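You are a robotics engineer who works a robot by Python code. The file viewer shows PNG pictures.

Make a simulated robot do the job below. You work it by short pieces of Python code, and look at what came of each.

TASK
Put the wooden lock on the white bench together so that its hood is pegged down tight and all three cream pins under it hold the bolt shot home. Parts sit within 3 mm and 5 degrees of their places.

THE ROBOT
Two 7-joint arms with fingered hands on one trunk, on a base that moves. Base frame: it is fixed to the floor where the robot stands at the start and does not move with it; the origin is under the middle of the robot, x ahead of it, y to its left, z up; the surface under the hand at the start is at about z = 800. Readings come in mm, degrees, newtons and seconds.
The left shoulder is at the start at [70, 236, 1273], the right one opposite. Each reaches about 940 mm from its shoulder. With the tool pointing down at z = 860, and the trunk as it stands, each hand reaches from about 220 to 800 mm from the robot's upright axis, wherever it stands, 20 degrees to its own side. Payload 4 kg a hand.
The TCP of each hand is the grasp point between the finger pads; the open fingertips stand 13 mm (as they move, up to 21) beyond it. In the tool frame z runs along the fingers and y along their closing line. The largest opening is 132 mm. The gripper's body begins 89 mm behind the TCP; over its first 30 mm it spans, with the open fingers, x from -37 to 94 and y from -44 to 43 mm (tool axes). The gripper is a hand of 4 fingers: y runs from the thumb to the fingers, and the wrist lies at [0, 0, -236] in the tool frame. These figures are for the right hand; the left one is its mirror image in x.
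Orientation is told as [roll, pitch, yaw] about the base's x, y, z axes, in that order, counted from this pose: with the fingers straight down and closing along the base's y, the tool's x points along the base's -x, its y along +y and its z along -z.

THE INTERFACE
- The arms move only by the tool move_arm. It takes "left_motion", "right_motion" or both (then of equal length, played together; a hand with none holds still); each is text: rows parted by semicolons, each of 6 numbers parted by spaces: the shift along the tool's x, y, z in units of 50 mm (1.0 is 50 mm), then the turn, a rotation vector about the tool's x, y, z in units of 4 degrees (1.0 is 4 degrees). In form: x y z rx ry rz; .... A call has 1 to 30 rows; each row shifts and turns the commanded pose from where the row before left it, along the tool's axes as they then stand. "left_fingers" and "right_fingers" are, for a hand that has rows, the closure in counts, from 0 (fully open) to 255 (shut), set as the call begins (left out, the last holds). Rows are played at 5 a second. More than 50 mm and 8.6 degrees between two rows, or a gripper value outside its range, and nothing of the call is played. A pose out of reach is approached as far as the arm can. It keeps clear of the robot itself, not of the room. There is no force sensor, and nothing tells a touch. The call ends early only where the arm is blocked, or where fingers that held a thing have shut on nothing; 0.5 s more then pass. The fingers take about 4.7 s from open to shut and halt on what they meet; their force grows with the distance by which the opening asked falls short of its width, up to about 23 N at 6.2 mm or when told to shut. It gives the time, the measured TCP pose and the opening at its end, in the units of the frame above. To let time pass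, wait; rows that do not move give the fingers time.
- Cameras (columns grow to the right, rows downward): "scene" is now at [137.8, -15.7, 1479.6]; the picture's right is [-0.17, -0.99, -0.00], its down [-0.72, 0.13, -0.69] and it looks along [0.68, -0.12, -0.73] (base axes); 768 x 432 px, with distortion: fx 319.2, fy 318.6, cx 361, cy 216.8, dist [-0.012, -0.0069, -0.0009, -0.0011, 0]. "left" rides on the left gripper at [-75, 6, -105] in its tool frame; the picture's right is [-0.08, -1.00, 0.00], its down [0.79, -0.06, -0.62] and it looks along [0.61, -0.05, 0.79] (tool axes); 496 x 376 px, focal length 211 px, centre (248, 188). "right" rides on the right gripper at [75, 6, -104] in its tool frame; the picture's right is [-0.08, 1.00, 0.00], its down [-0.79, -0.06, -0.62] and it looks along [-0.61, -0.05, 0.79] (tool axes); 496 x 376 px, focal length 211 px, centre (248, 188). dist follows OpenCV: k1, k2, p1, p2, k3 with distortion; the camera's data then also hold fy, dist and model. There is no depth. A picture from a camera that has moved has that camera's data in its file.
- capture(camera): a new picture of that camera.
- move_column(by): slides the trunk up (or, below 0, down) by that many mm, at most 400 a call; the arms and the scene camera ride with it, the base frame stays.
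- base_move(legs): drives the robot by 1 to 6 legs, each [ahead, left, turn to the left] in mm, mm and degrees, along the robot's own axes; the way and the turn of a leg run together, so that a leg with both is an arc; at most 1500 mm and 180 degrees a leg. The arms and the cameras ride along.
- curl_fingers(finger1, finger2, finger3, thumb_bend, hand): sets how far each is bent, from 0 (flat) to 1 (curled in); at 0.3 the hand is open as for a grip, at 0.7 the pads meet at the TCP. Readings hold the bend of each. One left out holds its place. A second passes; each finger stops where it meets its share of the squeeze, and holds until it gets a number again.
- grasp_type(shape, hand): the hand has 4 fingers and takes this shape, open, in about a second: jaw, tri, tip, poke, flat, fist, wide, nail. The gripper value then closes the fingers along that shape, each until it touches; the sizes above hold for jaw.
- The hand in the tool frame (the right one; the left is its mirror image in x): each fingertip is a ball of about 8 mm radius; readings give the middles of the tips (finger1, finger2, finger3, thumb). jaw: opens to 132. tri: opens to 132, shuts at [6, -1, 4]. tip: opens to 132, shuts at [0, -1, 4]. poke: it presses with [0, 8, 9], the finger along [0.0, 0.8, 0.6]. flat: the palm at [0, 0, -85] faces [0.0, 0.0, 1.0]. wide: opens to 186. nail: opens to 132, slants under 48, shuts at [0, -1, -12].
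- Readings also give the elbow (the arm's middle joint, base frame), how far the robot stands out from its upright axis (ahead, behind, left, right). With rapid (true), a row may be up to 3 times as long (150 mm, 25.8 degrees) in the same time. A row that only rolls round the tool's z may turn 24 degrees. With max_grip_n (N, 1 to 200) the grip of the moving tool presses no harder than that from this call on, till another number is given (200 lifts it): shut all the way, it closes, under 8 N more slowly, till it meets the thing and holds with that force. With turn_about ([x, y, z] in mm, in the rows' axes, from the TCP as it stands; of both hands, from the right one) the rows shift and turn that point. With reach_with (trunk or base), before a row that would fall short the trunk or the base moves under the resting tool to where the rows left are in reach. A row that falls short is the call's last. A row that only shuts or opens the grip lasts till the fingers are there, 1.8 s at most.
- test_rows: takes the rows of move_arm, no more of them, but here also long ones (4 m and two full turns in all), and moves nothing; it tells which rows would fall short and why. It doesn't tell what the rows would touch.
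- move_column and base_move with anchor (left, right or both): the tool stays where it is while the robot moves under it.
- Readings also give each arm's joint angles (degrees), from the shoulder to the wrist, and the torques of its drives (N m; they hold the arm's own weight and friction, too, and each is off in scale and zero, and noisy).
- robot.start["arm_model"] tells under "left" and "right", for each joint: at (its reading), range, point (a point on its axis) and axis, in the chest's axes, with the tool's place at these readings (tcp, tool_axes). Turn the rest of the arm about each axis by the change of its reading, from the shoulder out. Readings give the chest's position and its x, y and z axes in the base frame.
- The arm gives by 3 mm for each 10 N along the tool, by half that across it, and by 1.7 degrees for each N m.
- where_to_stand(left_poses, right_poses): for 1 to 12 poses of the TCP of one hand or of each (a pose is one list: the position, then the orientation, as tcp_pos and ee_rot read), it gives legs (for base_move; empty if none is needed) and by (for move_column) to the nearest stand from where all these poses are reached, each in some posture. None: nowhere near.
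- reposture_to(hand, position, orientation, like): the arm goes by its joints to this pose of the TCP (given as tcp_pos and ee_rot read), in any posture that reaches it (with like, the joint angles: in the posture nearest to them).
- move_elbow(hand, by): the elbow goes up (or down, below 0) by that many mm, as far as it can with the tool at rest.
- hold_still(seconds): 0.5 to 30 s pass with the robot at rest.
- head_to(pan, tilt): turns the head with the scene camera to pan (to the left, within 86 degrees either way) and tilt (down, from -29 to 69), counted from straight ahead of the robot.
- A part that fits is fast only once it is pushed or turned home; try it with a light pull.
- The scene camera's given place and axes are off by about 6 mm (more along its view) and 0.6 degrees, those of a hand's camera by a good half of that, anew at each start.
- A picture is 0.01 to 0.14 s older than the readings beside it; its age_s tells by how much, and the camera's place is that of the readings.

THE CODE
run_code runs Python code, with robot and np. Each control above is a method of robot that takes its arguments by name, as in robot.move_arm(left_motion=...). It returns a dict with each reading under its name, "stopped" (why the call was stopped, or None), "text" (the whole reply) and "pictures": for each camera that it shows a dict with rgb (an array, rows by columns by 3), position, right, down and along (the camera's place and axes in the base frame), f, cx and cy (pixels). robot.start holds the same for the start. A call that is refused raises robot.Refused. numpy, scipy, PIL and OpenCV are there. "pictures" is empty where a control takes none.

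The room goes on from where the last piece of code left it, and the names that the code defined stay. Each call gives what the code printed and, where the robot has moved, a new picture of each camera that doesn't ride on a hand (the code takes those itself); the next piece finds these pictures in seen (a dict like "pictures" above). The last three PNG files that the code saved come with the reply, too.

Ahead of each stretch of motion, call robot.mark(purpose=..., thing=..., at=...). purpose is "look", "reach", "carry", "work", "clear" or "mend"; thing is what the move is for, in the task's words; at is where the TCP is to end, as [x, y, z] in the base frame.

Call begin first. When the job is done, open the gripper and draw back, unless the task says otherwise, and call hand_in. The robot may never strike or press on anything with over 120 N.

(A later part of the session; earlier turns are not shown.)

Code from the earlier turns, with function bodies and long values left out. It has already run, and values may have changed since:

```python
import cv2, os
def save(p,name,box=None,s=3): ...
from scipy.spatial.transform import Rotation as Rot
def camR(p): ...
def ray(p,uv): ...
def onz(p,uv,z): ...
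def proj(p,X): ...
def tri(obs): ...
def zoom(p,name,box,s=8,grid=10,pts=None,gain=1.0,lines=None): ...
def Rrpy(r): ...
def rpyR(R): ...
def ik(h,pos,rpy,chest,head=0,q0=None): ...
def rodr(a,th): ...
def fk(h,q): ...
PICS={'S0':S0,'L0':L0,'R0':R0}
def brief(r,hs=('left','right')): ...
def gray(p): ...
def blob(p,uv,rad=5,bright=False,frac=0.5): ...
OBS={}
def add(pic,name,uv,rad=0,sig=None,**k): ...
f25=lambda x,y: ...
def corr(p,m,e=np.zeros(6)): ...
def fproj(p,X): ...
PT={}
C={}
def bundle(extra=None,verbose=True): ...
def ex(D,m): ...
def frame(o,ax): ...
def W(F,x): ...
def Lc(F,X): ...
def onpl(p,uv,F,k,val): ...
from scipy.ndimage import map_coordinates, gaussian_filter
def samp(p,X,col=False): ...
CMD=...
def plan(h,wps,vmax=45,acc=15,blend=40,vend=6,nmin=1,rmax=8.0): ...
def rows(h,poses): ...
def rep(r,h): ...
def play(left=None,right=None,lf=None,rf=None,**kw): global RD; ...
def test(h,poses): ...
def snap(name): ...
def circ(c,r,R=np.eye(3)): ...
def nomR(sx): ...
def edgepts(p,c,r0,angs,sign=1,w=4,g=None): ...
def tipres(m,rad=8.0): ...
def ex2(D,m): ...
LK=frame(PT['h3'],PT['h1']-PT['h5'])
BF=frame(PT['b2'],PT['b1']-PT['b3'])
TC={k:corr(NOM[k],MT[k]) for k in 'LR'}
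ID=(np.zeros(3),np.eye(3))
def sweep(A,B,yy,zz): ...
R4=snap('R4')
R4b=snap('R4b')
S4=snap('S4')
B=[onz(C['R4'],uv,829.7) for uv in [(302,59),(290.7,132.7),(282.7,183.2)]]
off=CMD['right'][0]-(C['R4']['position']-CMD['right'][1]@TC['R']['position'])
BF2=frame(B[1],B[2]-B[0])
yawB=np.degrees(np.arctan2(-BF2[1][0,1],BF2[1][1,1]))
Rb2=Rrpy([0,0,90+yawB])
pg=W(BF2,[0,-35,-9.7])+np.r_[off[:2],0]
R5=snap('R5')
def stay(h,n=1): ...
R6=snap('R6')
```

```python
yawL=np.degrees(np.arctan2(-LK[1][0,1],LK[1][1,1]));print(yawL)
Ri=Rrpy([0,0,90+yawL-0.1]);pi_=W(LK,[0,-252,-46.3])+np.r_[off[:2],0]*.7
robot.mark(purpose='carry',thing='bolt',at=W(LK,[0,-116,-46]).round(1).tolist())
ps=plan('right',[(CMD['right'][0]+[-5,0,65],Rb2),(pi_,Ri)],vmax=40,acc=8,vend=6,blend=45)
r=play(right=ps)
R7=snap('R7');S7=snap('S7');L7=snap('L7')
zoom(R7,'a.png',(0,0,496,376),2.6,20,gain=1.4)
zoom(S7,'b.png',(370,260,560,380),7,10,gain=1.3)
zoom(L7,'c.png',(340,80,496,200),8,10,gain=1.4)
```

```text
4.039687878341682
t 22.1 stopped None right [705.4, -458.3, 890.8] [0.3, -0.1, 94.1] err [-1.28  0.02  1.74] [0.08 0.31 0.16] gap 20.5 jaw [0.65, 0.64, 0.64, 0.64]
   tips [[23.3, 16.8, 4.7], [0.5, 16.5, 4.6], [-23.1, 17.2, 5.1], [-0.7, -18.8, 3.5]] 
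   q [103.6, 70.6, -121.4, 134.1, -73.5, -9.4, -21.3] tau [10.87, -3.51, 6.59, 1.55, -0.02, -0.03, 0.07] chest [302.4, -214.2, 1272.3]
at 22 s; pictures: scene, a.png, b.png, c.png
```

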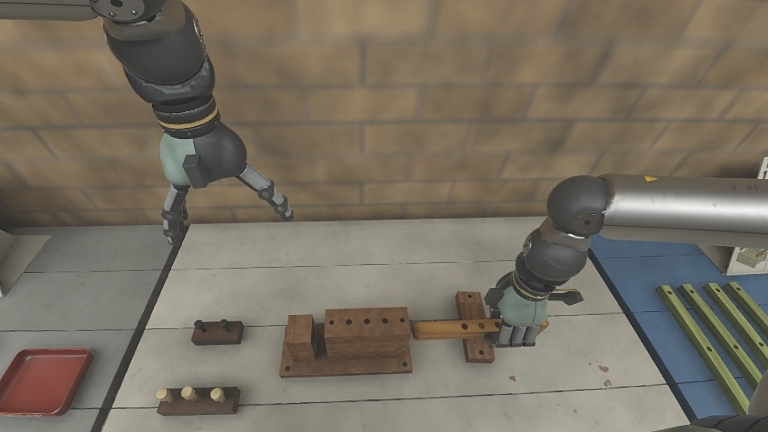

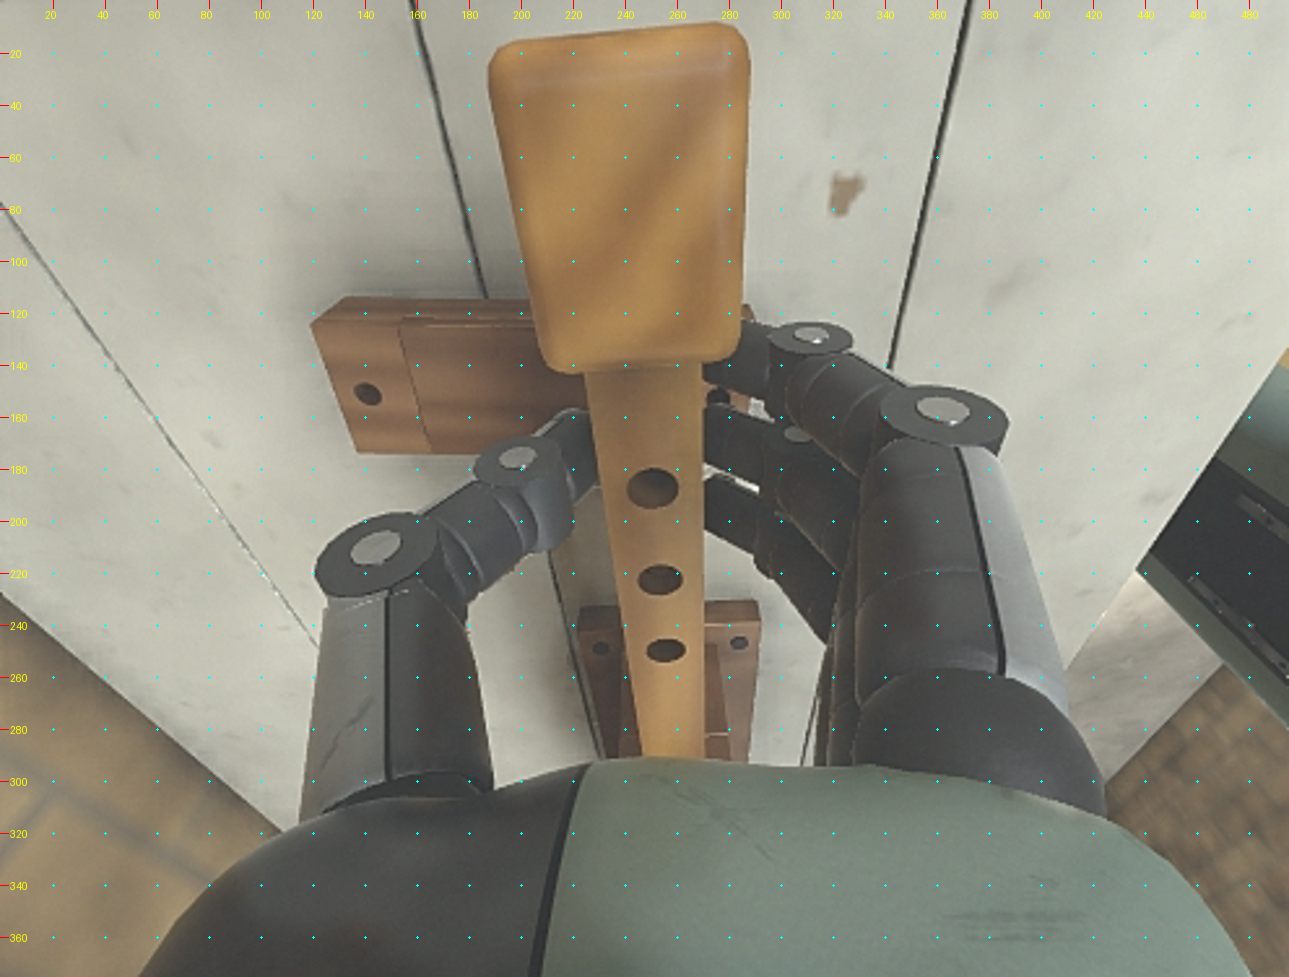

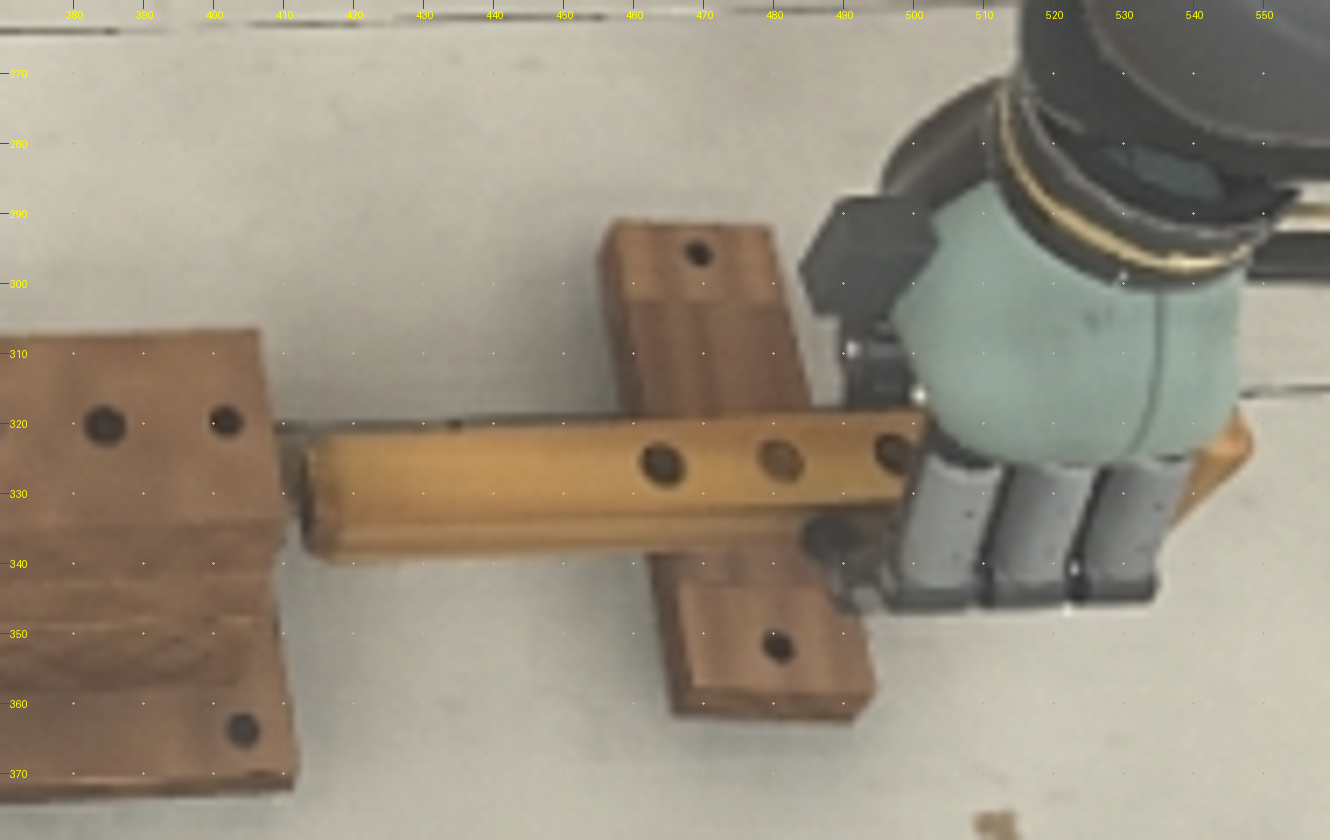

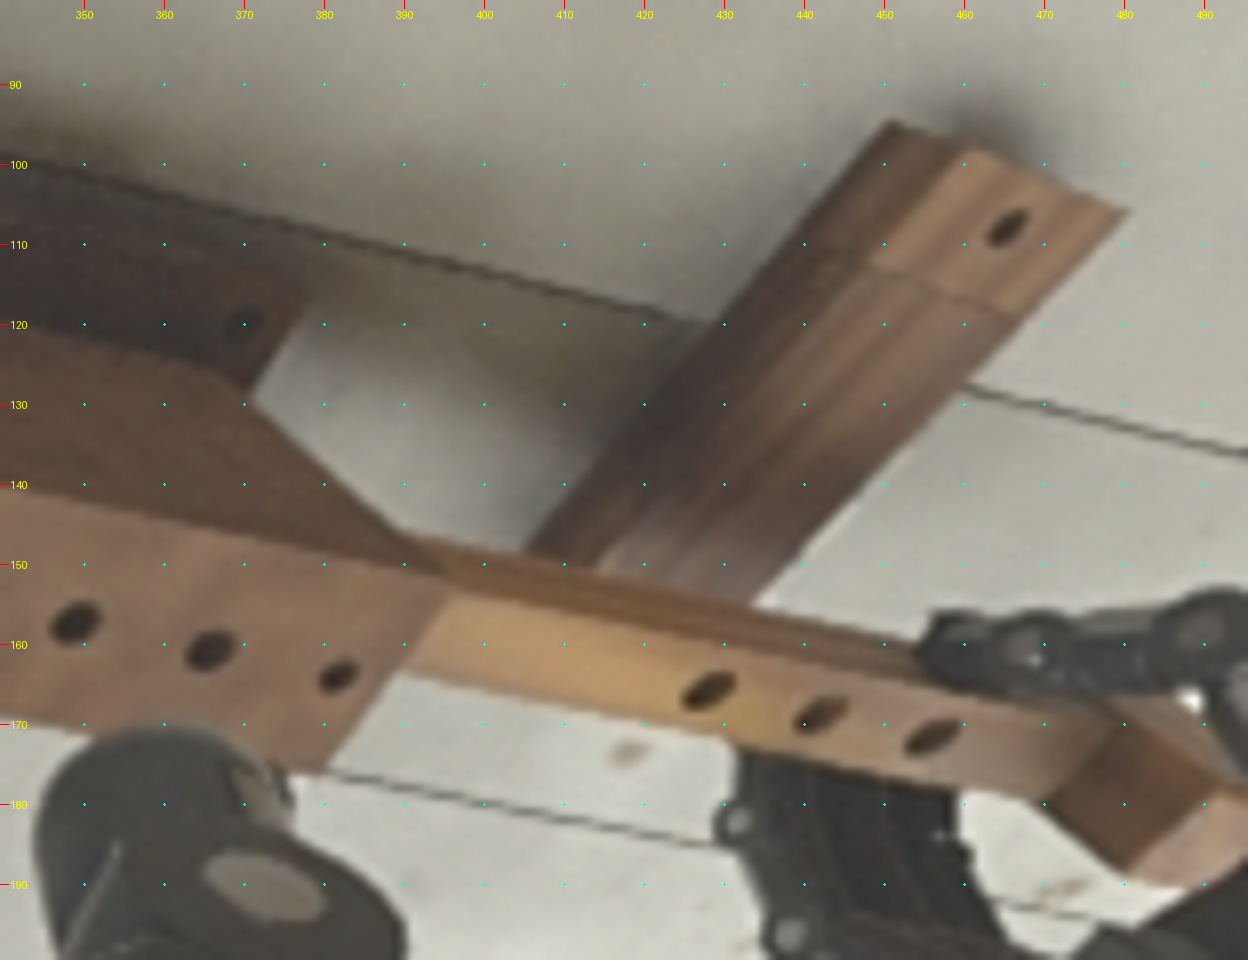

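```python
DIA=dict(h1=9,h5=9,h2=11,h3=11,h4=11,sFR=10,sFL=10,sBR=10,sBL=10,hoodF=9,hoodN=9)
def auto(pic,names,tol=3.5):
    p=C[pic]
    for n in names:
        uv=fproj(p,PT[n])[0];ring=fproj(p,circ(PT[n],DIA[n]/2));rad=int(np.abs(ring-uv).max()+2.5)
        de=2*np.sqrt(abs(cv2.contourArea(ring.astype(np.float32)))/np.pi)
        try:
            u,d=blob(p,uv,rad+1);u,d=blob(p,u,rad)
        except Exception as e: print('fail',pic,n);continue
        if np.linalg.norm(u-uv)<tol and abs(d/de-1)<.25: OBS[pic,n]=(u,0.2)
        else: print('skip',pic,n,uv,u,round(d,1),round(de,1))
HS=['h1','h2','h3','h4','h5']
auto('S7',HS+['sFR','sFL','hoodF','hoodN']);auto('L7',HS+['sBL','sFL','hoodF']);auto('R7',['sFR','sBR','hoodF'])
for n,a,b,c in [('i1',(464,325.9),(427.9,165.7),(255.2,249.5)),('i2',(481,325.2),(442,168.7),(253.3,222.4)),('i3',None,(455.8,171.5),(250.7,187))]:
    if a: add('S7',n,a,4)
    add('L7',n,b,4);add('R7',n,c,0,.3)
for n in ['pin1','pin2','pin3','peg1','peg2']:
    for a,b in(('S7','S2'),('L7','L2')):
        d=np.mean([OBS[a,h][0]-OBS[b,h][0] for h in HS],0)
    
PT0=dict(PT)
bundle(ex2,False)
LK=frame(PT['h3'],PT['h1']-PT['h5'])
for n in ['i1','i2','i3']:print(n,Lc(LK,PT[n]))
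for uv in [(166.3,144),(181.7,141.3),(176.7,150.8),(160,153.5)]: print('chan',onpl(C['R1'],uv,LK,1,-75))
def lineedge(p,a,b,n=10,w=3,sign=0,g=None):
    g=gray(p) if g is None else g;a=np.array(a,float);b=np.array(b,float);d=(b-a)/np.linalg.norm(b-a);nr=np.array([-d[1],d[0]]);out=[]
    for t in np.linspace(0,1,n):
        rr=np.arange(-w,w,.1);xy=a+(b-a)*t+rr[:,None]*nr
        v=np.mean([map_coordinates(g,[xy[:,1]+k*d[1],xy[:,0]+k*d[0]],order=3) for k in(-1,0,1)],0);gr=np.gradient(gaussian_filter(v,3));gr=np.abs(gr) if sign==0 else gr*sign
        out.append(xy[gr.argmax()])
    return np.array(out)
zt=Lc(LK,PT['i2'])[2]
print(np.array([onpl(C['S7'],uv,LK,0,-11.5) for uv in lineedge(S7,(418,340),(458,338.5),6)]))
print(np.array([onpl(C['L7'],uv,LK,2,zt) for uv in lineedge(L7,(391,163.8),(428,172),6,2)]))
```

```text
S [ 0.35 -0.54  0.23 -2.22  3.19  1.34] +- [0.13 0.12 0.11 1.43 1.39 1.24]
L [ 0.09 -0.22 -0.37  1.52 -0.93 -5.72] +- [0.16 0.13 0.1  0.42 0.44 0.45]
R [-0.05 -0.03  0.52 -1.71  4.88 -7.59] +- [0.1  0.1  0.09 0.28 0.29 0.55]
L0 [-0.07 -0.02 -0.03  0.31 -0.52 -0.37] rms 0.17 []
L2 [ 0.02 -0.05  0.12 -0.44  0.65 -0.33] rms 0.23 [('rackBRtop', [-1.1, 0.2])]
L7 [ 0.08  0.06  0.01 -0.47  0.71 -0.4 ] rms 0.05 []
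R0 [ 0.08 -0.04 -0.02  1.    0.53  1.69] rms 0.14 []
R1 [-0.12 -0.04 -0.12  0.27 -1.53 -0.31] rms 0.05 []
R2 [ 0.05 -0.04 -0.02  0.61  0.61 -0.61] rms 0.07 []
R3 [-0.06  0.07  0.04 -0.55 -0.81  0.44] rms 0.04 []
R7 [ 0.01 -0.02  0.04  0.8  -0.07  0.12] rms 0.05 []
S0 [ 0.02 -0.02 -0.01 -0.03 -0.06 -0.18] rms 0.15 []
S2 [ 0.02  0.    0.01 -0.18  0.17 -0.17] rms 0.14 []
S7 [-0.02 -0.01  0.    0.16 -0.02  0.37] rms 0.04 []
i1 [  -0.3  -185.04  -34.98]
i2 [  -0.51 -217.17  -34.77]
i3 [  -0.51 -249.48  -34.38]
chan [ 12.7  -75.   -65.25]
chan [-11.92 -75.   -65.6 ]
chan [-12.5  -75.   -35.35]
chan [ 12.45 -75.   -35.52]
[[ -11.5  -100.16  -68.47]
 [ -11.5  -114.52  -61.64]
 [ -11.5  -130.66  -65.09]
 [ -11.5  -146.24  -65.14]
 [ -11.5  -161.18  -62.26]
 [ -11.5  -175.08  -55.56]]
[[ -12.   -110.68  -34.77]
 [ -12.09 -127.16  -34.77]
 [ -12.4  -143.94  -34.77]
 [ -12.07 -160.57  -34.77]
 [ -12.37 -177.74  -34.77]
 [ -11.83 -194.59  -34.77]]
at 22 s; pictures: none, as the robot has not moved
```

```python
def dL(d): return LK[1]@np.array(d,float)
def rotL(v): return Rot.from_rotvec(np.radians(dL(v))).as_matrix()
Ri2=rotL([0.35,0,0])@CMD['right'][1];p0=CMD['right'][0].copy()
r=play(right=plan('right',[(p0+dL([.4,8,-1.4]),Ri2),(p0+dL([.4,48,-1.4]),Ri2)],vmax=7,acc=4,vend=5,blend=3))
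R8=snap('R8');S8=snap('S8')
zoom(R8,'a.png',(0,0,496,376),2.6,20,gain=1.4)
```

```text
t 24.1 stopped None right [702.9, -410.6, 890.1] [0.3, -0.4, 94.2] err [-0.77 -0.19  2.44] [0.03 0.3  0.26] gap 20.4 jaw [0.65, 0.65, 0.65, 0.64]
   tips [[23.3, 16.8, 4.7], [0.5, 16.5, 4.6], [-23.1, 17.2, 5.1], [-0.7, -18.8, 3.5]] 
   q [100.8, 61.5, -119.0, 134.7, -71.9, -9.5, -11.9] tau [12.33, -2.33, 6.48, 1.64, 0.03, -0.09, 0.1] chest [302.5, -213.8, 1272.3]
at 24 s; pictures: scene, a.png
```

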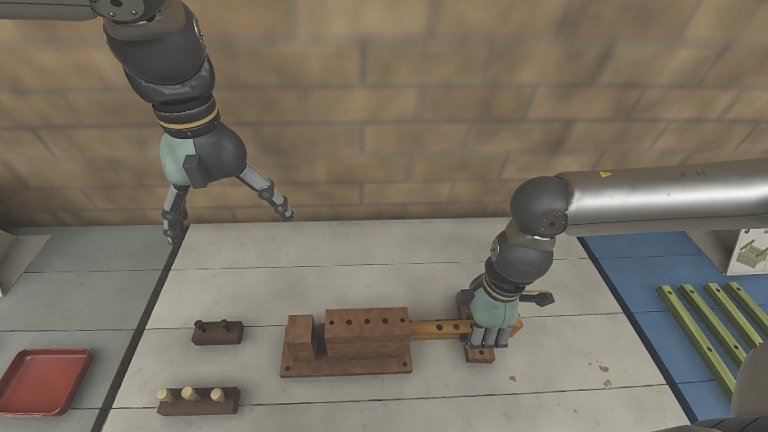

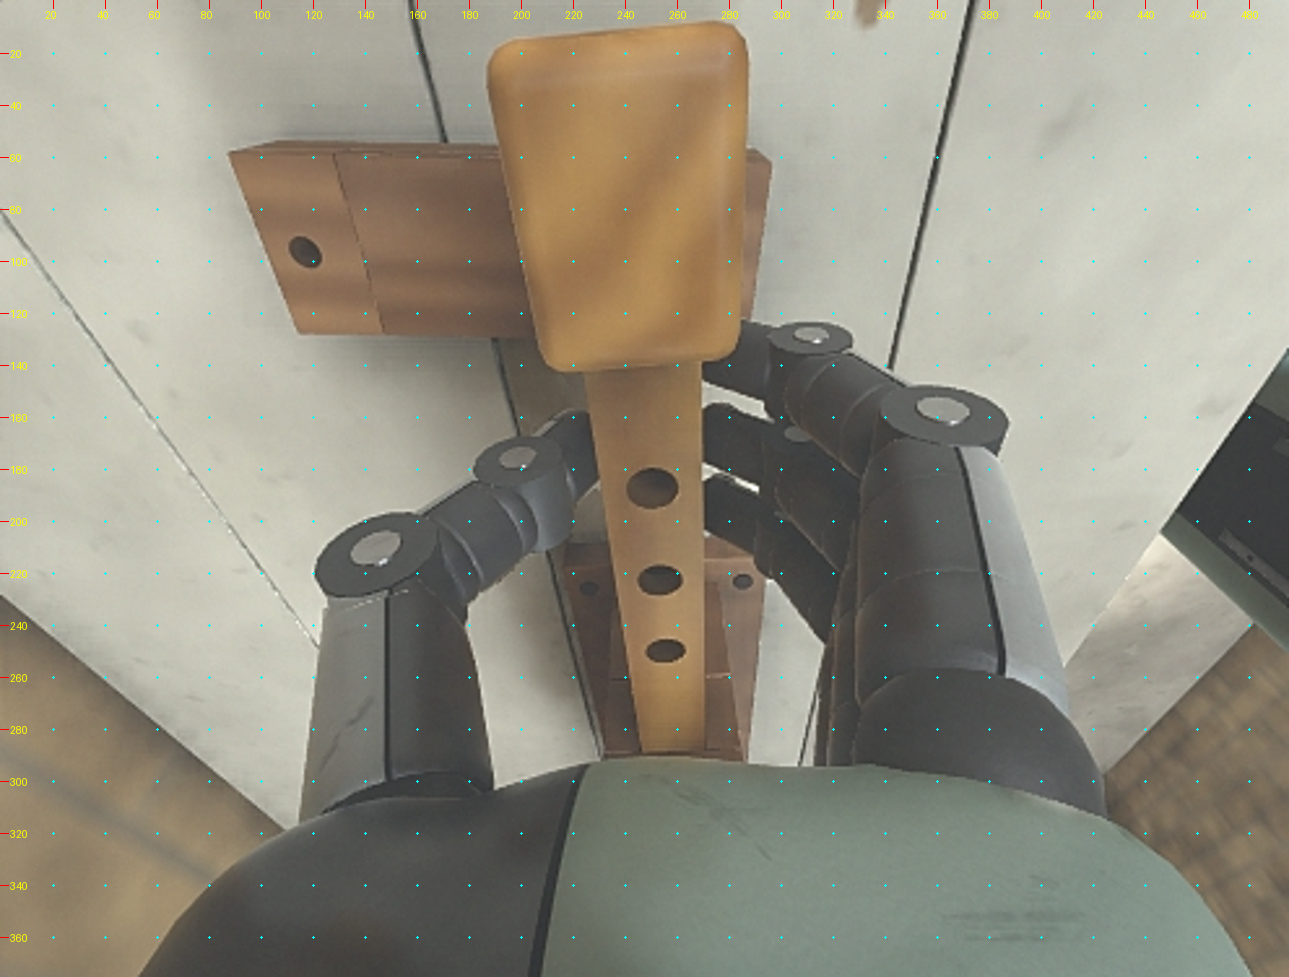

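```python
r=play(right=plan('right',[(p0+dL([.4,138,-1.8]),Ri2)],vmax=14,acc=5,vend=5))
R9=snap('R9');S9=snap('S9')
zoom(R9,'a.png',(0,0,496,376),2.6,20,gain=1.4)
zoom(S9,'b.png',(330,250,520,380),7,10,gain=1.3)
```

```text
t 26.8 stopped None right [695.6, -320.6, 888.9] [0.4, -0.6, 94.2] err [-1.68  0.04  1.64] [0.22 0.42 0.26] gap 20.5 jaw [0.65, 0.65, 0.65, 0.64]
   tips [[23.3, 16.8, 4.7], [0.5, 16.5, 4.6], [-23.1, 17.2, 5.1], [-0.7, -18.8, 3.5]] 
   q [98.4, 43.3, -115.4, 132.4, -70.6, -8.4, 4.1] tau [14.48, -0.6, 5.8, 1.48, -0.03, -0.06, 0.04] chest [302.6, -213.9, 1272.1]
at 27 s; pictures: scene, a.png, b.png
```

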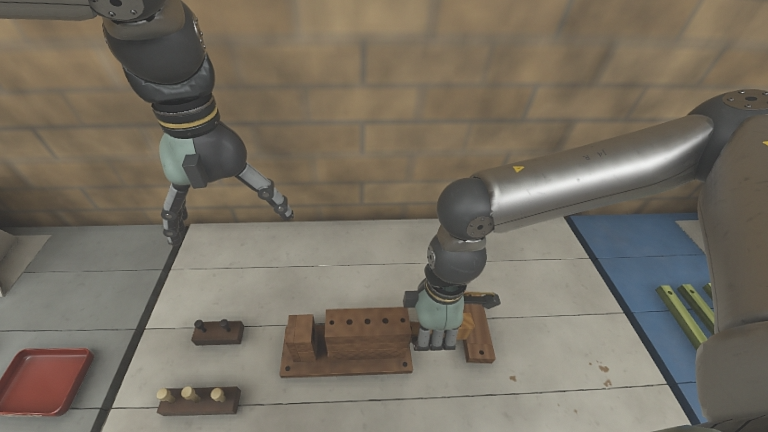

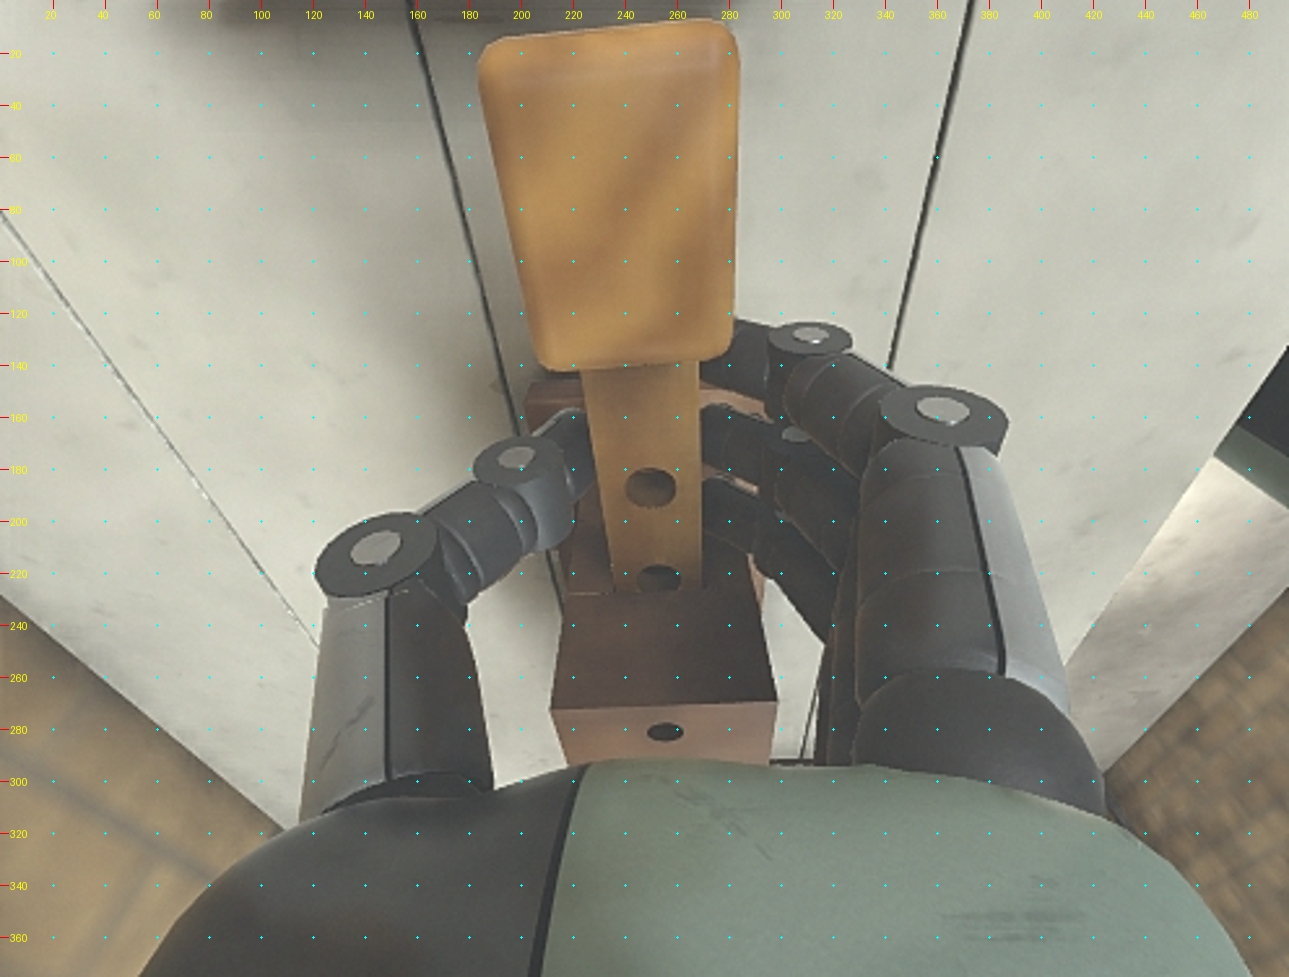

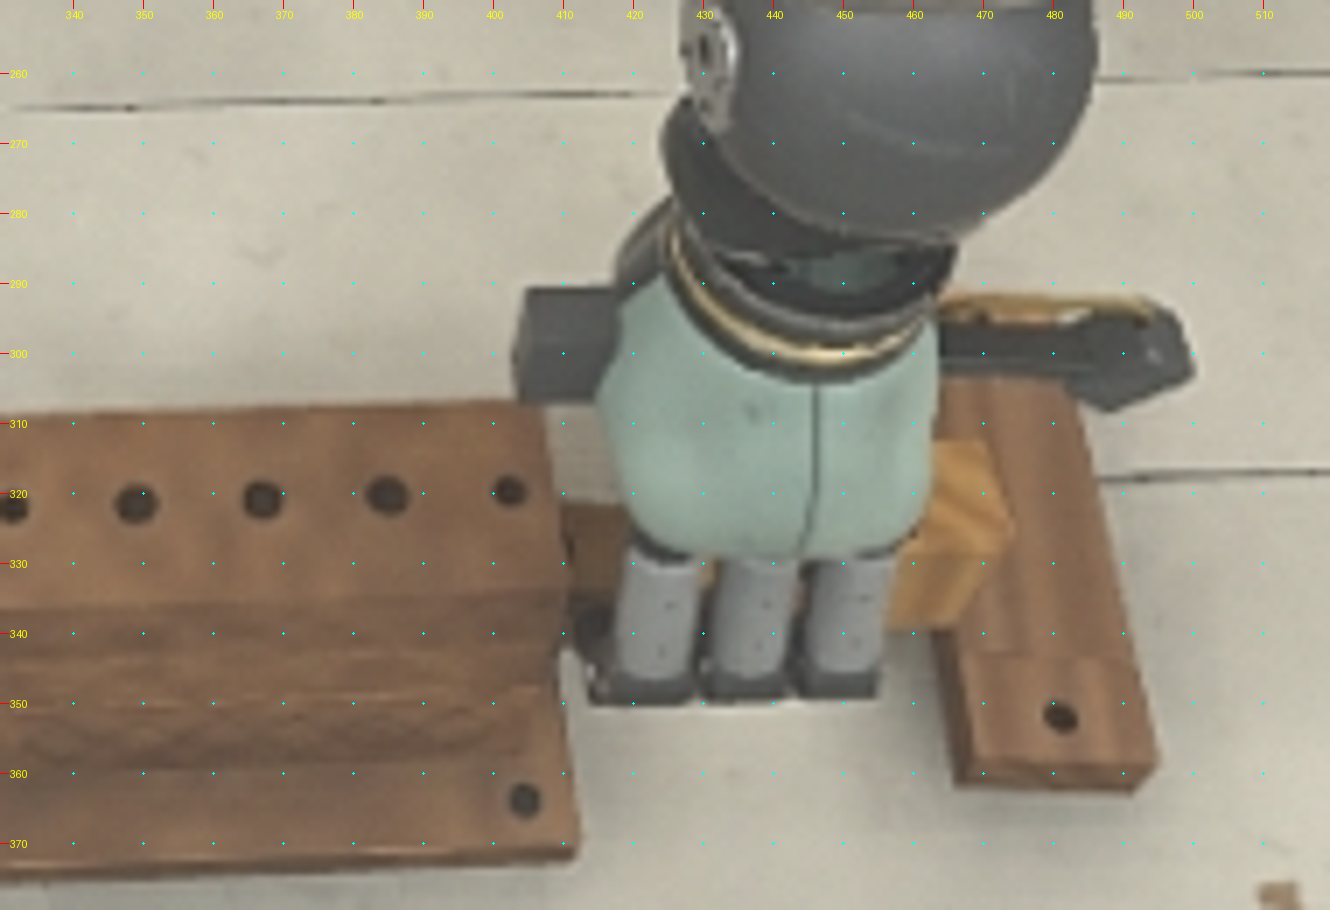

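```python
auto('R9',['h5'])
print('h5 seen at',Lc(LK,onz(C['R9'],(255.2,281),LK[0][2])),'tcp',Lc(LK,RD['right_tcp_pos']),Lc(LK,CMD['right'][0]))
p1=CMD['right'][0].copy();Rp=Rrpy([0,0,94])
robot.mark(purpose='reach',thing='bolt',at=(p1+dL([0,-118,0])).round(1).tolist())
r=play(right=stay('right'),rf=162)
r=play(right=plan('right',[(p1+dL([0,-118,0]),Rp)],vmax=35,acc=10,vend=10))
R10=snap('R10')
zoom(R10,'a.png',(0,0,496,376),2.6,20,gain=1.4)
```

```text
h5 seen at [ -0.16 -64.74   0.  ] tcp [  -0.23 -114.94  -46.28] [   1.44 -115.1   -47.93]
t 28.2 stopped None right [696.2, -320.8, 888.1] [0.3, -0.6, 94.1] err [-1.08 -0.16  0.84] [0.23 0.32 0.16] gap 47.3 jaw [0.56, 0.56, 0.56, 0.55]
   tips [[23.1, 32.2, 4.3], [0.1, 30.6, 5.2], [-22.8, 32.4, 4.6], [0.5, -33.1, 2.8]] 
   q [98.2, 43.3, -115.5, 132.3, -70.6, -8.5, 4.0] tau [15.06, -1.02, 6.7, 1.71, -0.01, -0.08, 0.07] chest [302.7, -214.0, 1272.1]
t 30.2 stopped None right [704.4, -438.3, 887.9] [0.5, -0.1, 94.1] err [-1.26  0.04  0.64] [0.06 0.51 0.1 ] gap 47.8 jaw [0.56, 0.56, 0.56, 0.55]
   tips [[23.1, 32.2, 4.3], [0.2, 31.6, 4.6], [-22.8, 32.4, 4.6], [0.5, -33.1, 2.8]] 
   q [102.9, 66.4, -121.5, 134.2, -72.1, -9.6, -17.3] tau [11.18, -3.27, 6.47, 1.42, -0.07, -0.03, 0.12] chest [302.3, -215.9, 1272.7]
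at 30 s; pictures: scene, a.png
```

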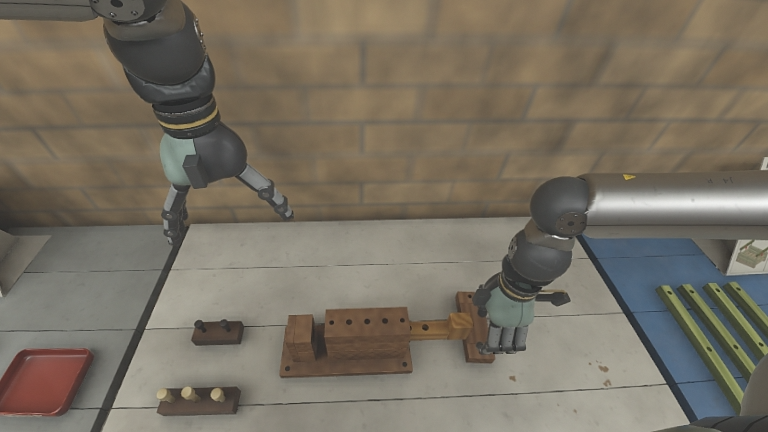

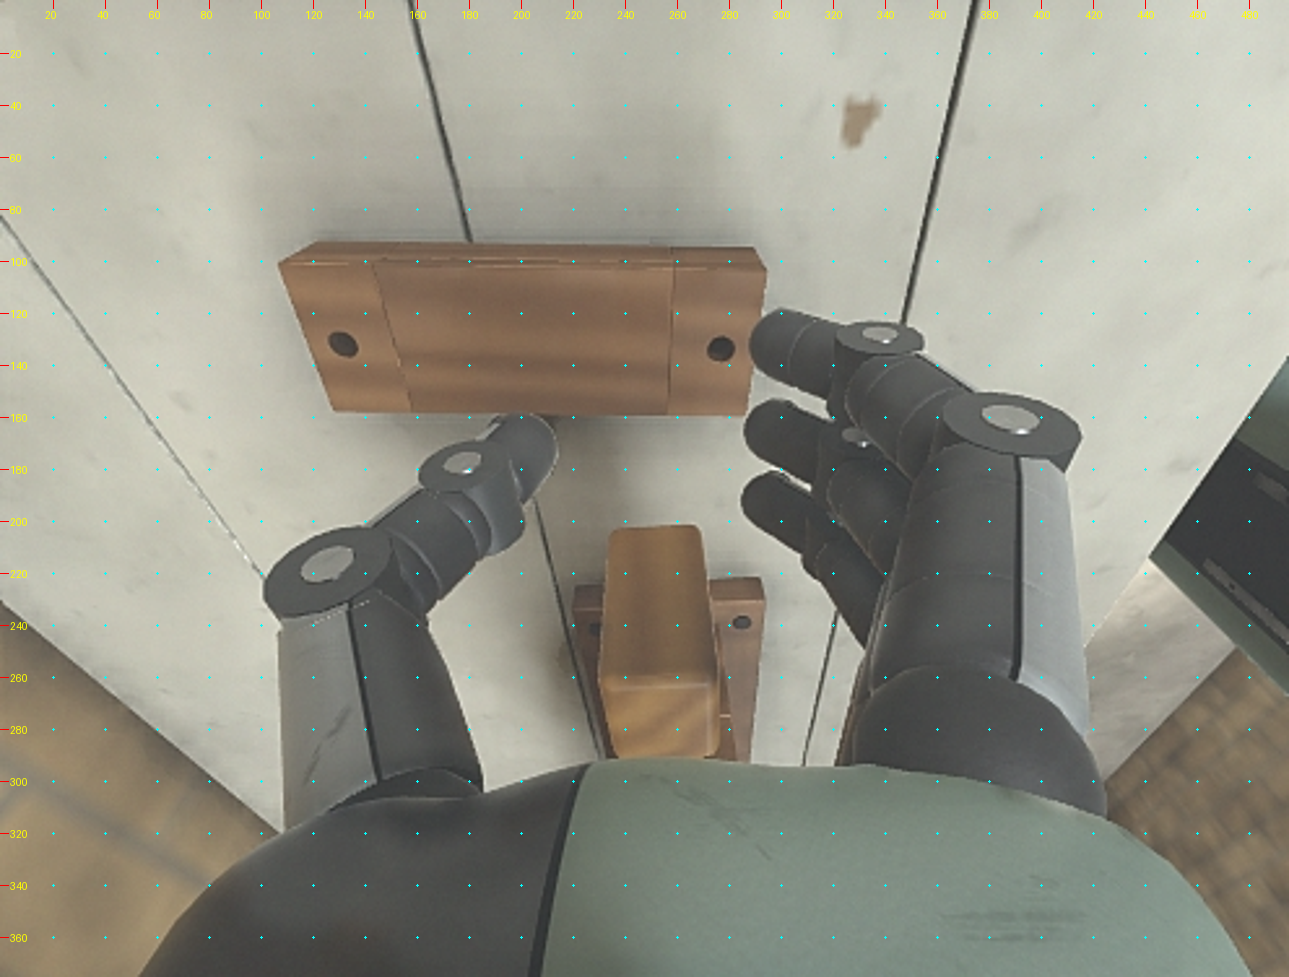

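```python
auto('R10',['hoodF','hoodN','sFR'])
print('post rear bottom',onpl(C['R10'],(251,202),LK,2,-66.5))
p2=CMD['right'][0].copy();print(Lc(LK,p2))
robot.mark(purpose='work',thing='bolt',at=(p2+dL([14,87,0])).round(1).tolist())
a=plan('right',[(p2+dL([14,2,0]),Rp)],vmax=4,acc=2,vend=2,nmin=5)
sv=CMD['right'];CMD['right']=list(a[-1]);b=plan('right',[(p2+dL([14,82,0]),Rp)],vmax=12,acc=4,vend=3);CMD['right']=sv
r=play(right=a+b,rf=235)
R11=snap('R11');S11=snap('S11');L11=snap('L11')
zoom(R11,'a.png',(0,0,496,376),2.6,20,gain=1.4)
zoom(S11,'b.png',(280,270,480,380),7,10,gain=1.3)
zoom(L11,'c.png',(240,80,440,200),7,10,gain=1.4)
```

```text
post rear bottom [   1.52 -190.12  -66.5 ]
[   1.44 -233.1   -47.93]
t 33.3 stopped None right [713.4, -353.0, 887.3] [0.5, -0.1, 94.1] err [-0.4   2.55  0.04] [0.06 0.51 0.1 ] gap 10.9 jaw [0.67, 0.67, 0.67, 0.66]
   tips [[23.1, 14.0, 6.0], [0.1, 13.5, 4.5], [-22.2, 13.3, 4.6], [-0.6, -15.6, 3.6]] 
   q [100.1, 49.4, -117.7, 131.2, -70.4, -7.8, -3.3] tau [13.85, -1.81, 6.84, 1.64, 0.16, -0.08, 0.09] chest [302.7, -215.4, 1272.3]
at 33 s; pictures: scene, a.png, b.png, c.png
```

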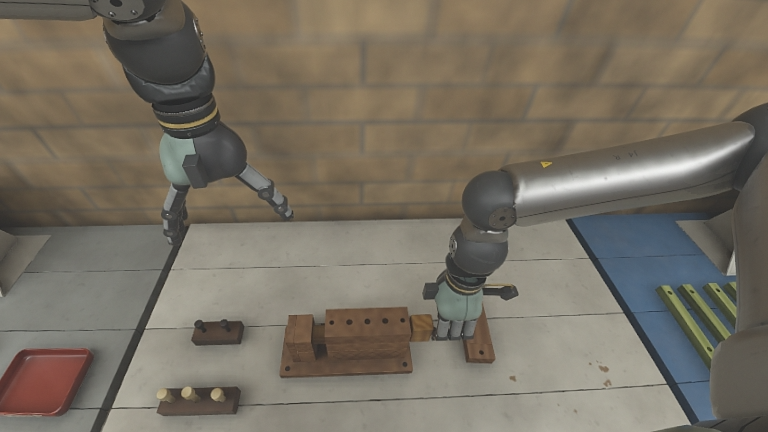

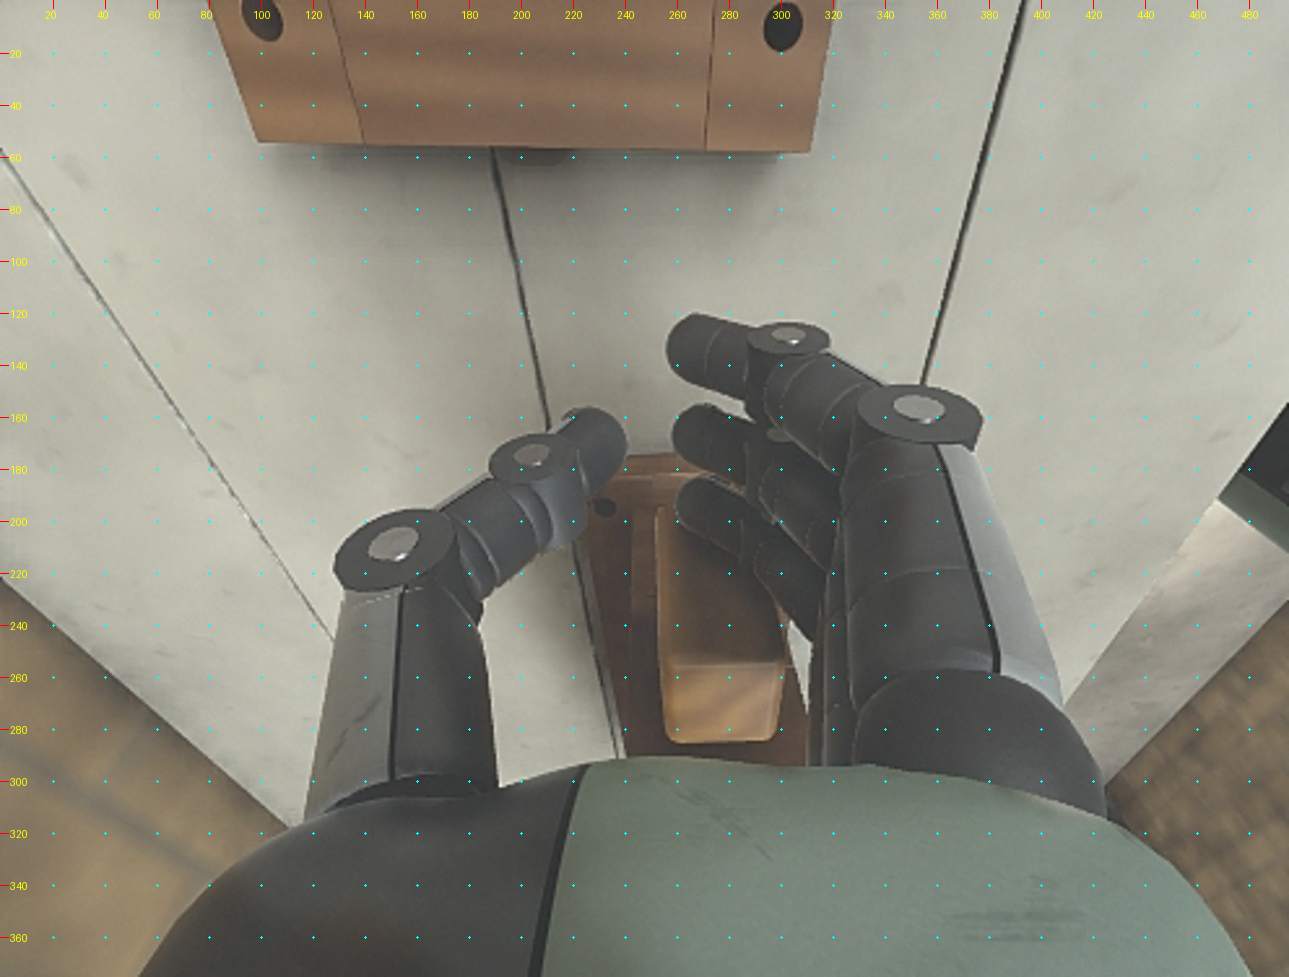

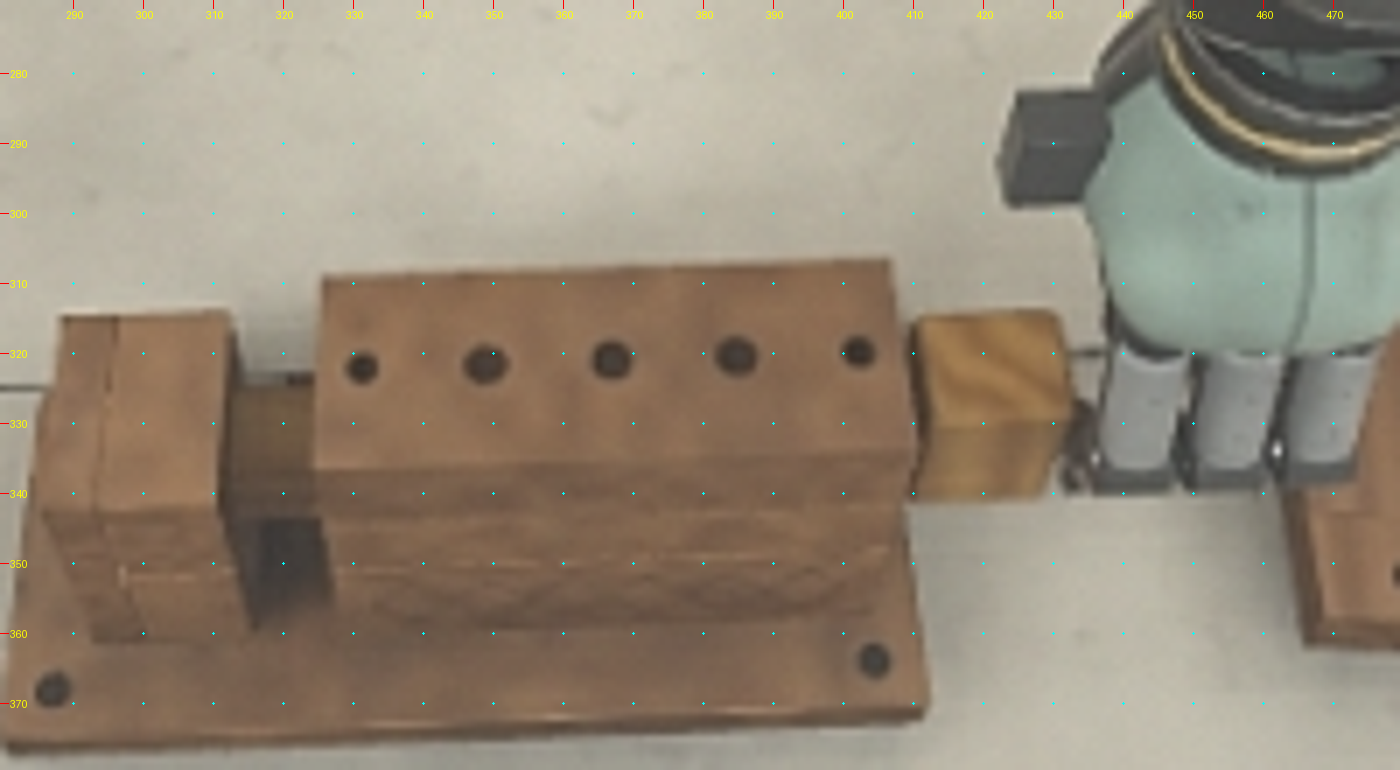

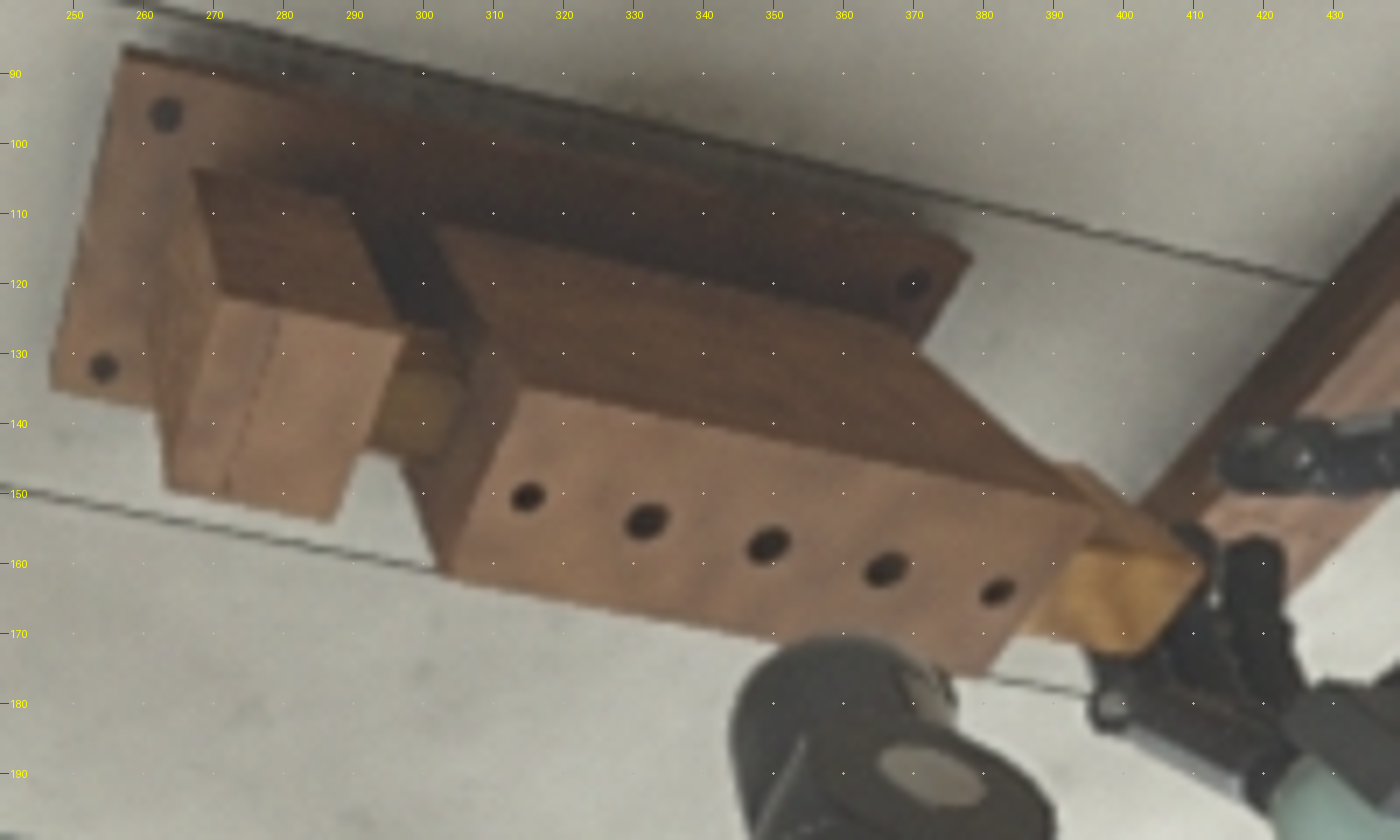

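```python
def postpos(k):
    e=lineedge(PICS[k],(431.2,317),(432.5,327),4,4.5) if False else None
for uv in [(410.7,316),(412.2,328),(431,316),(432.7,327)]: print(onpl(C['S7'],uv,LK,2,-11))
r=play(right=plan('right',[(p2+dL([14,88,0]),Rp)],vmax=2,acc=2,vend=1.5))
R12=snap('R12');S12=snap('S12')
zoom(R12,'a.png',(200,140,340,300),7,10,gain=1.6)
zoom(S12,'b.png',(380,295,460,355),15,10,gain=1.3)
```

```text
[ 11.75 -82.11 -11.  ]
[-11.18 -81.52 -11.  ]
[  10.37 -119.6   -11.  ]
[ -10.71 -118.74  -11.  ]
t 34.3 stopped None right [712.2, -349.0, 888.4] [0.4, -0.1, 94.2] err [-1.17  0.57  1.14] [0.07 0.41 0.2 ] gap 10.8 jaw [0.67, 0.67, 0.67, 0.66]
   tips [[23.1, 14.0, 6.0], [0.1, 13.5, 4.5], [-22.2, 13.3, 4.6], [-0.6, -15.6, 3.6]] 
   q [99.8, 48.3, -117.3, 130.9, -70.4, -7.7, -2.6] tau [14.55, -1.99, 7.44, 1.33, 0.97, -0.19, 0.13] chest [302.6, -215.9, 1272.3]
at 34 s; pictures: scene, a.png, b.png
```

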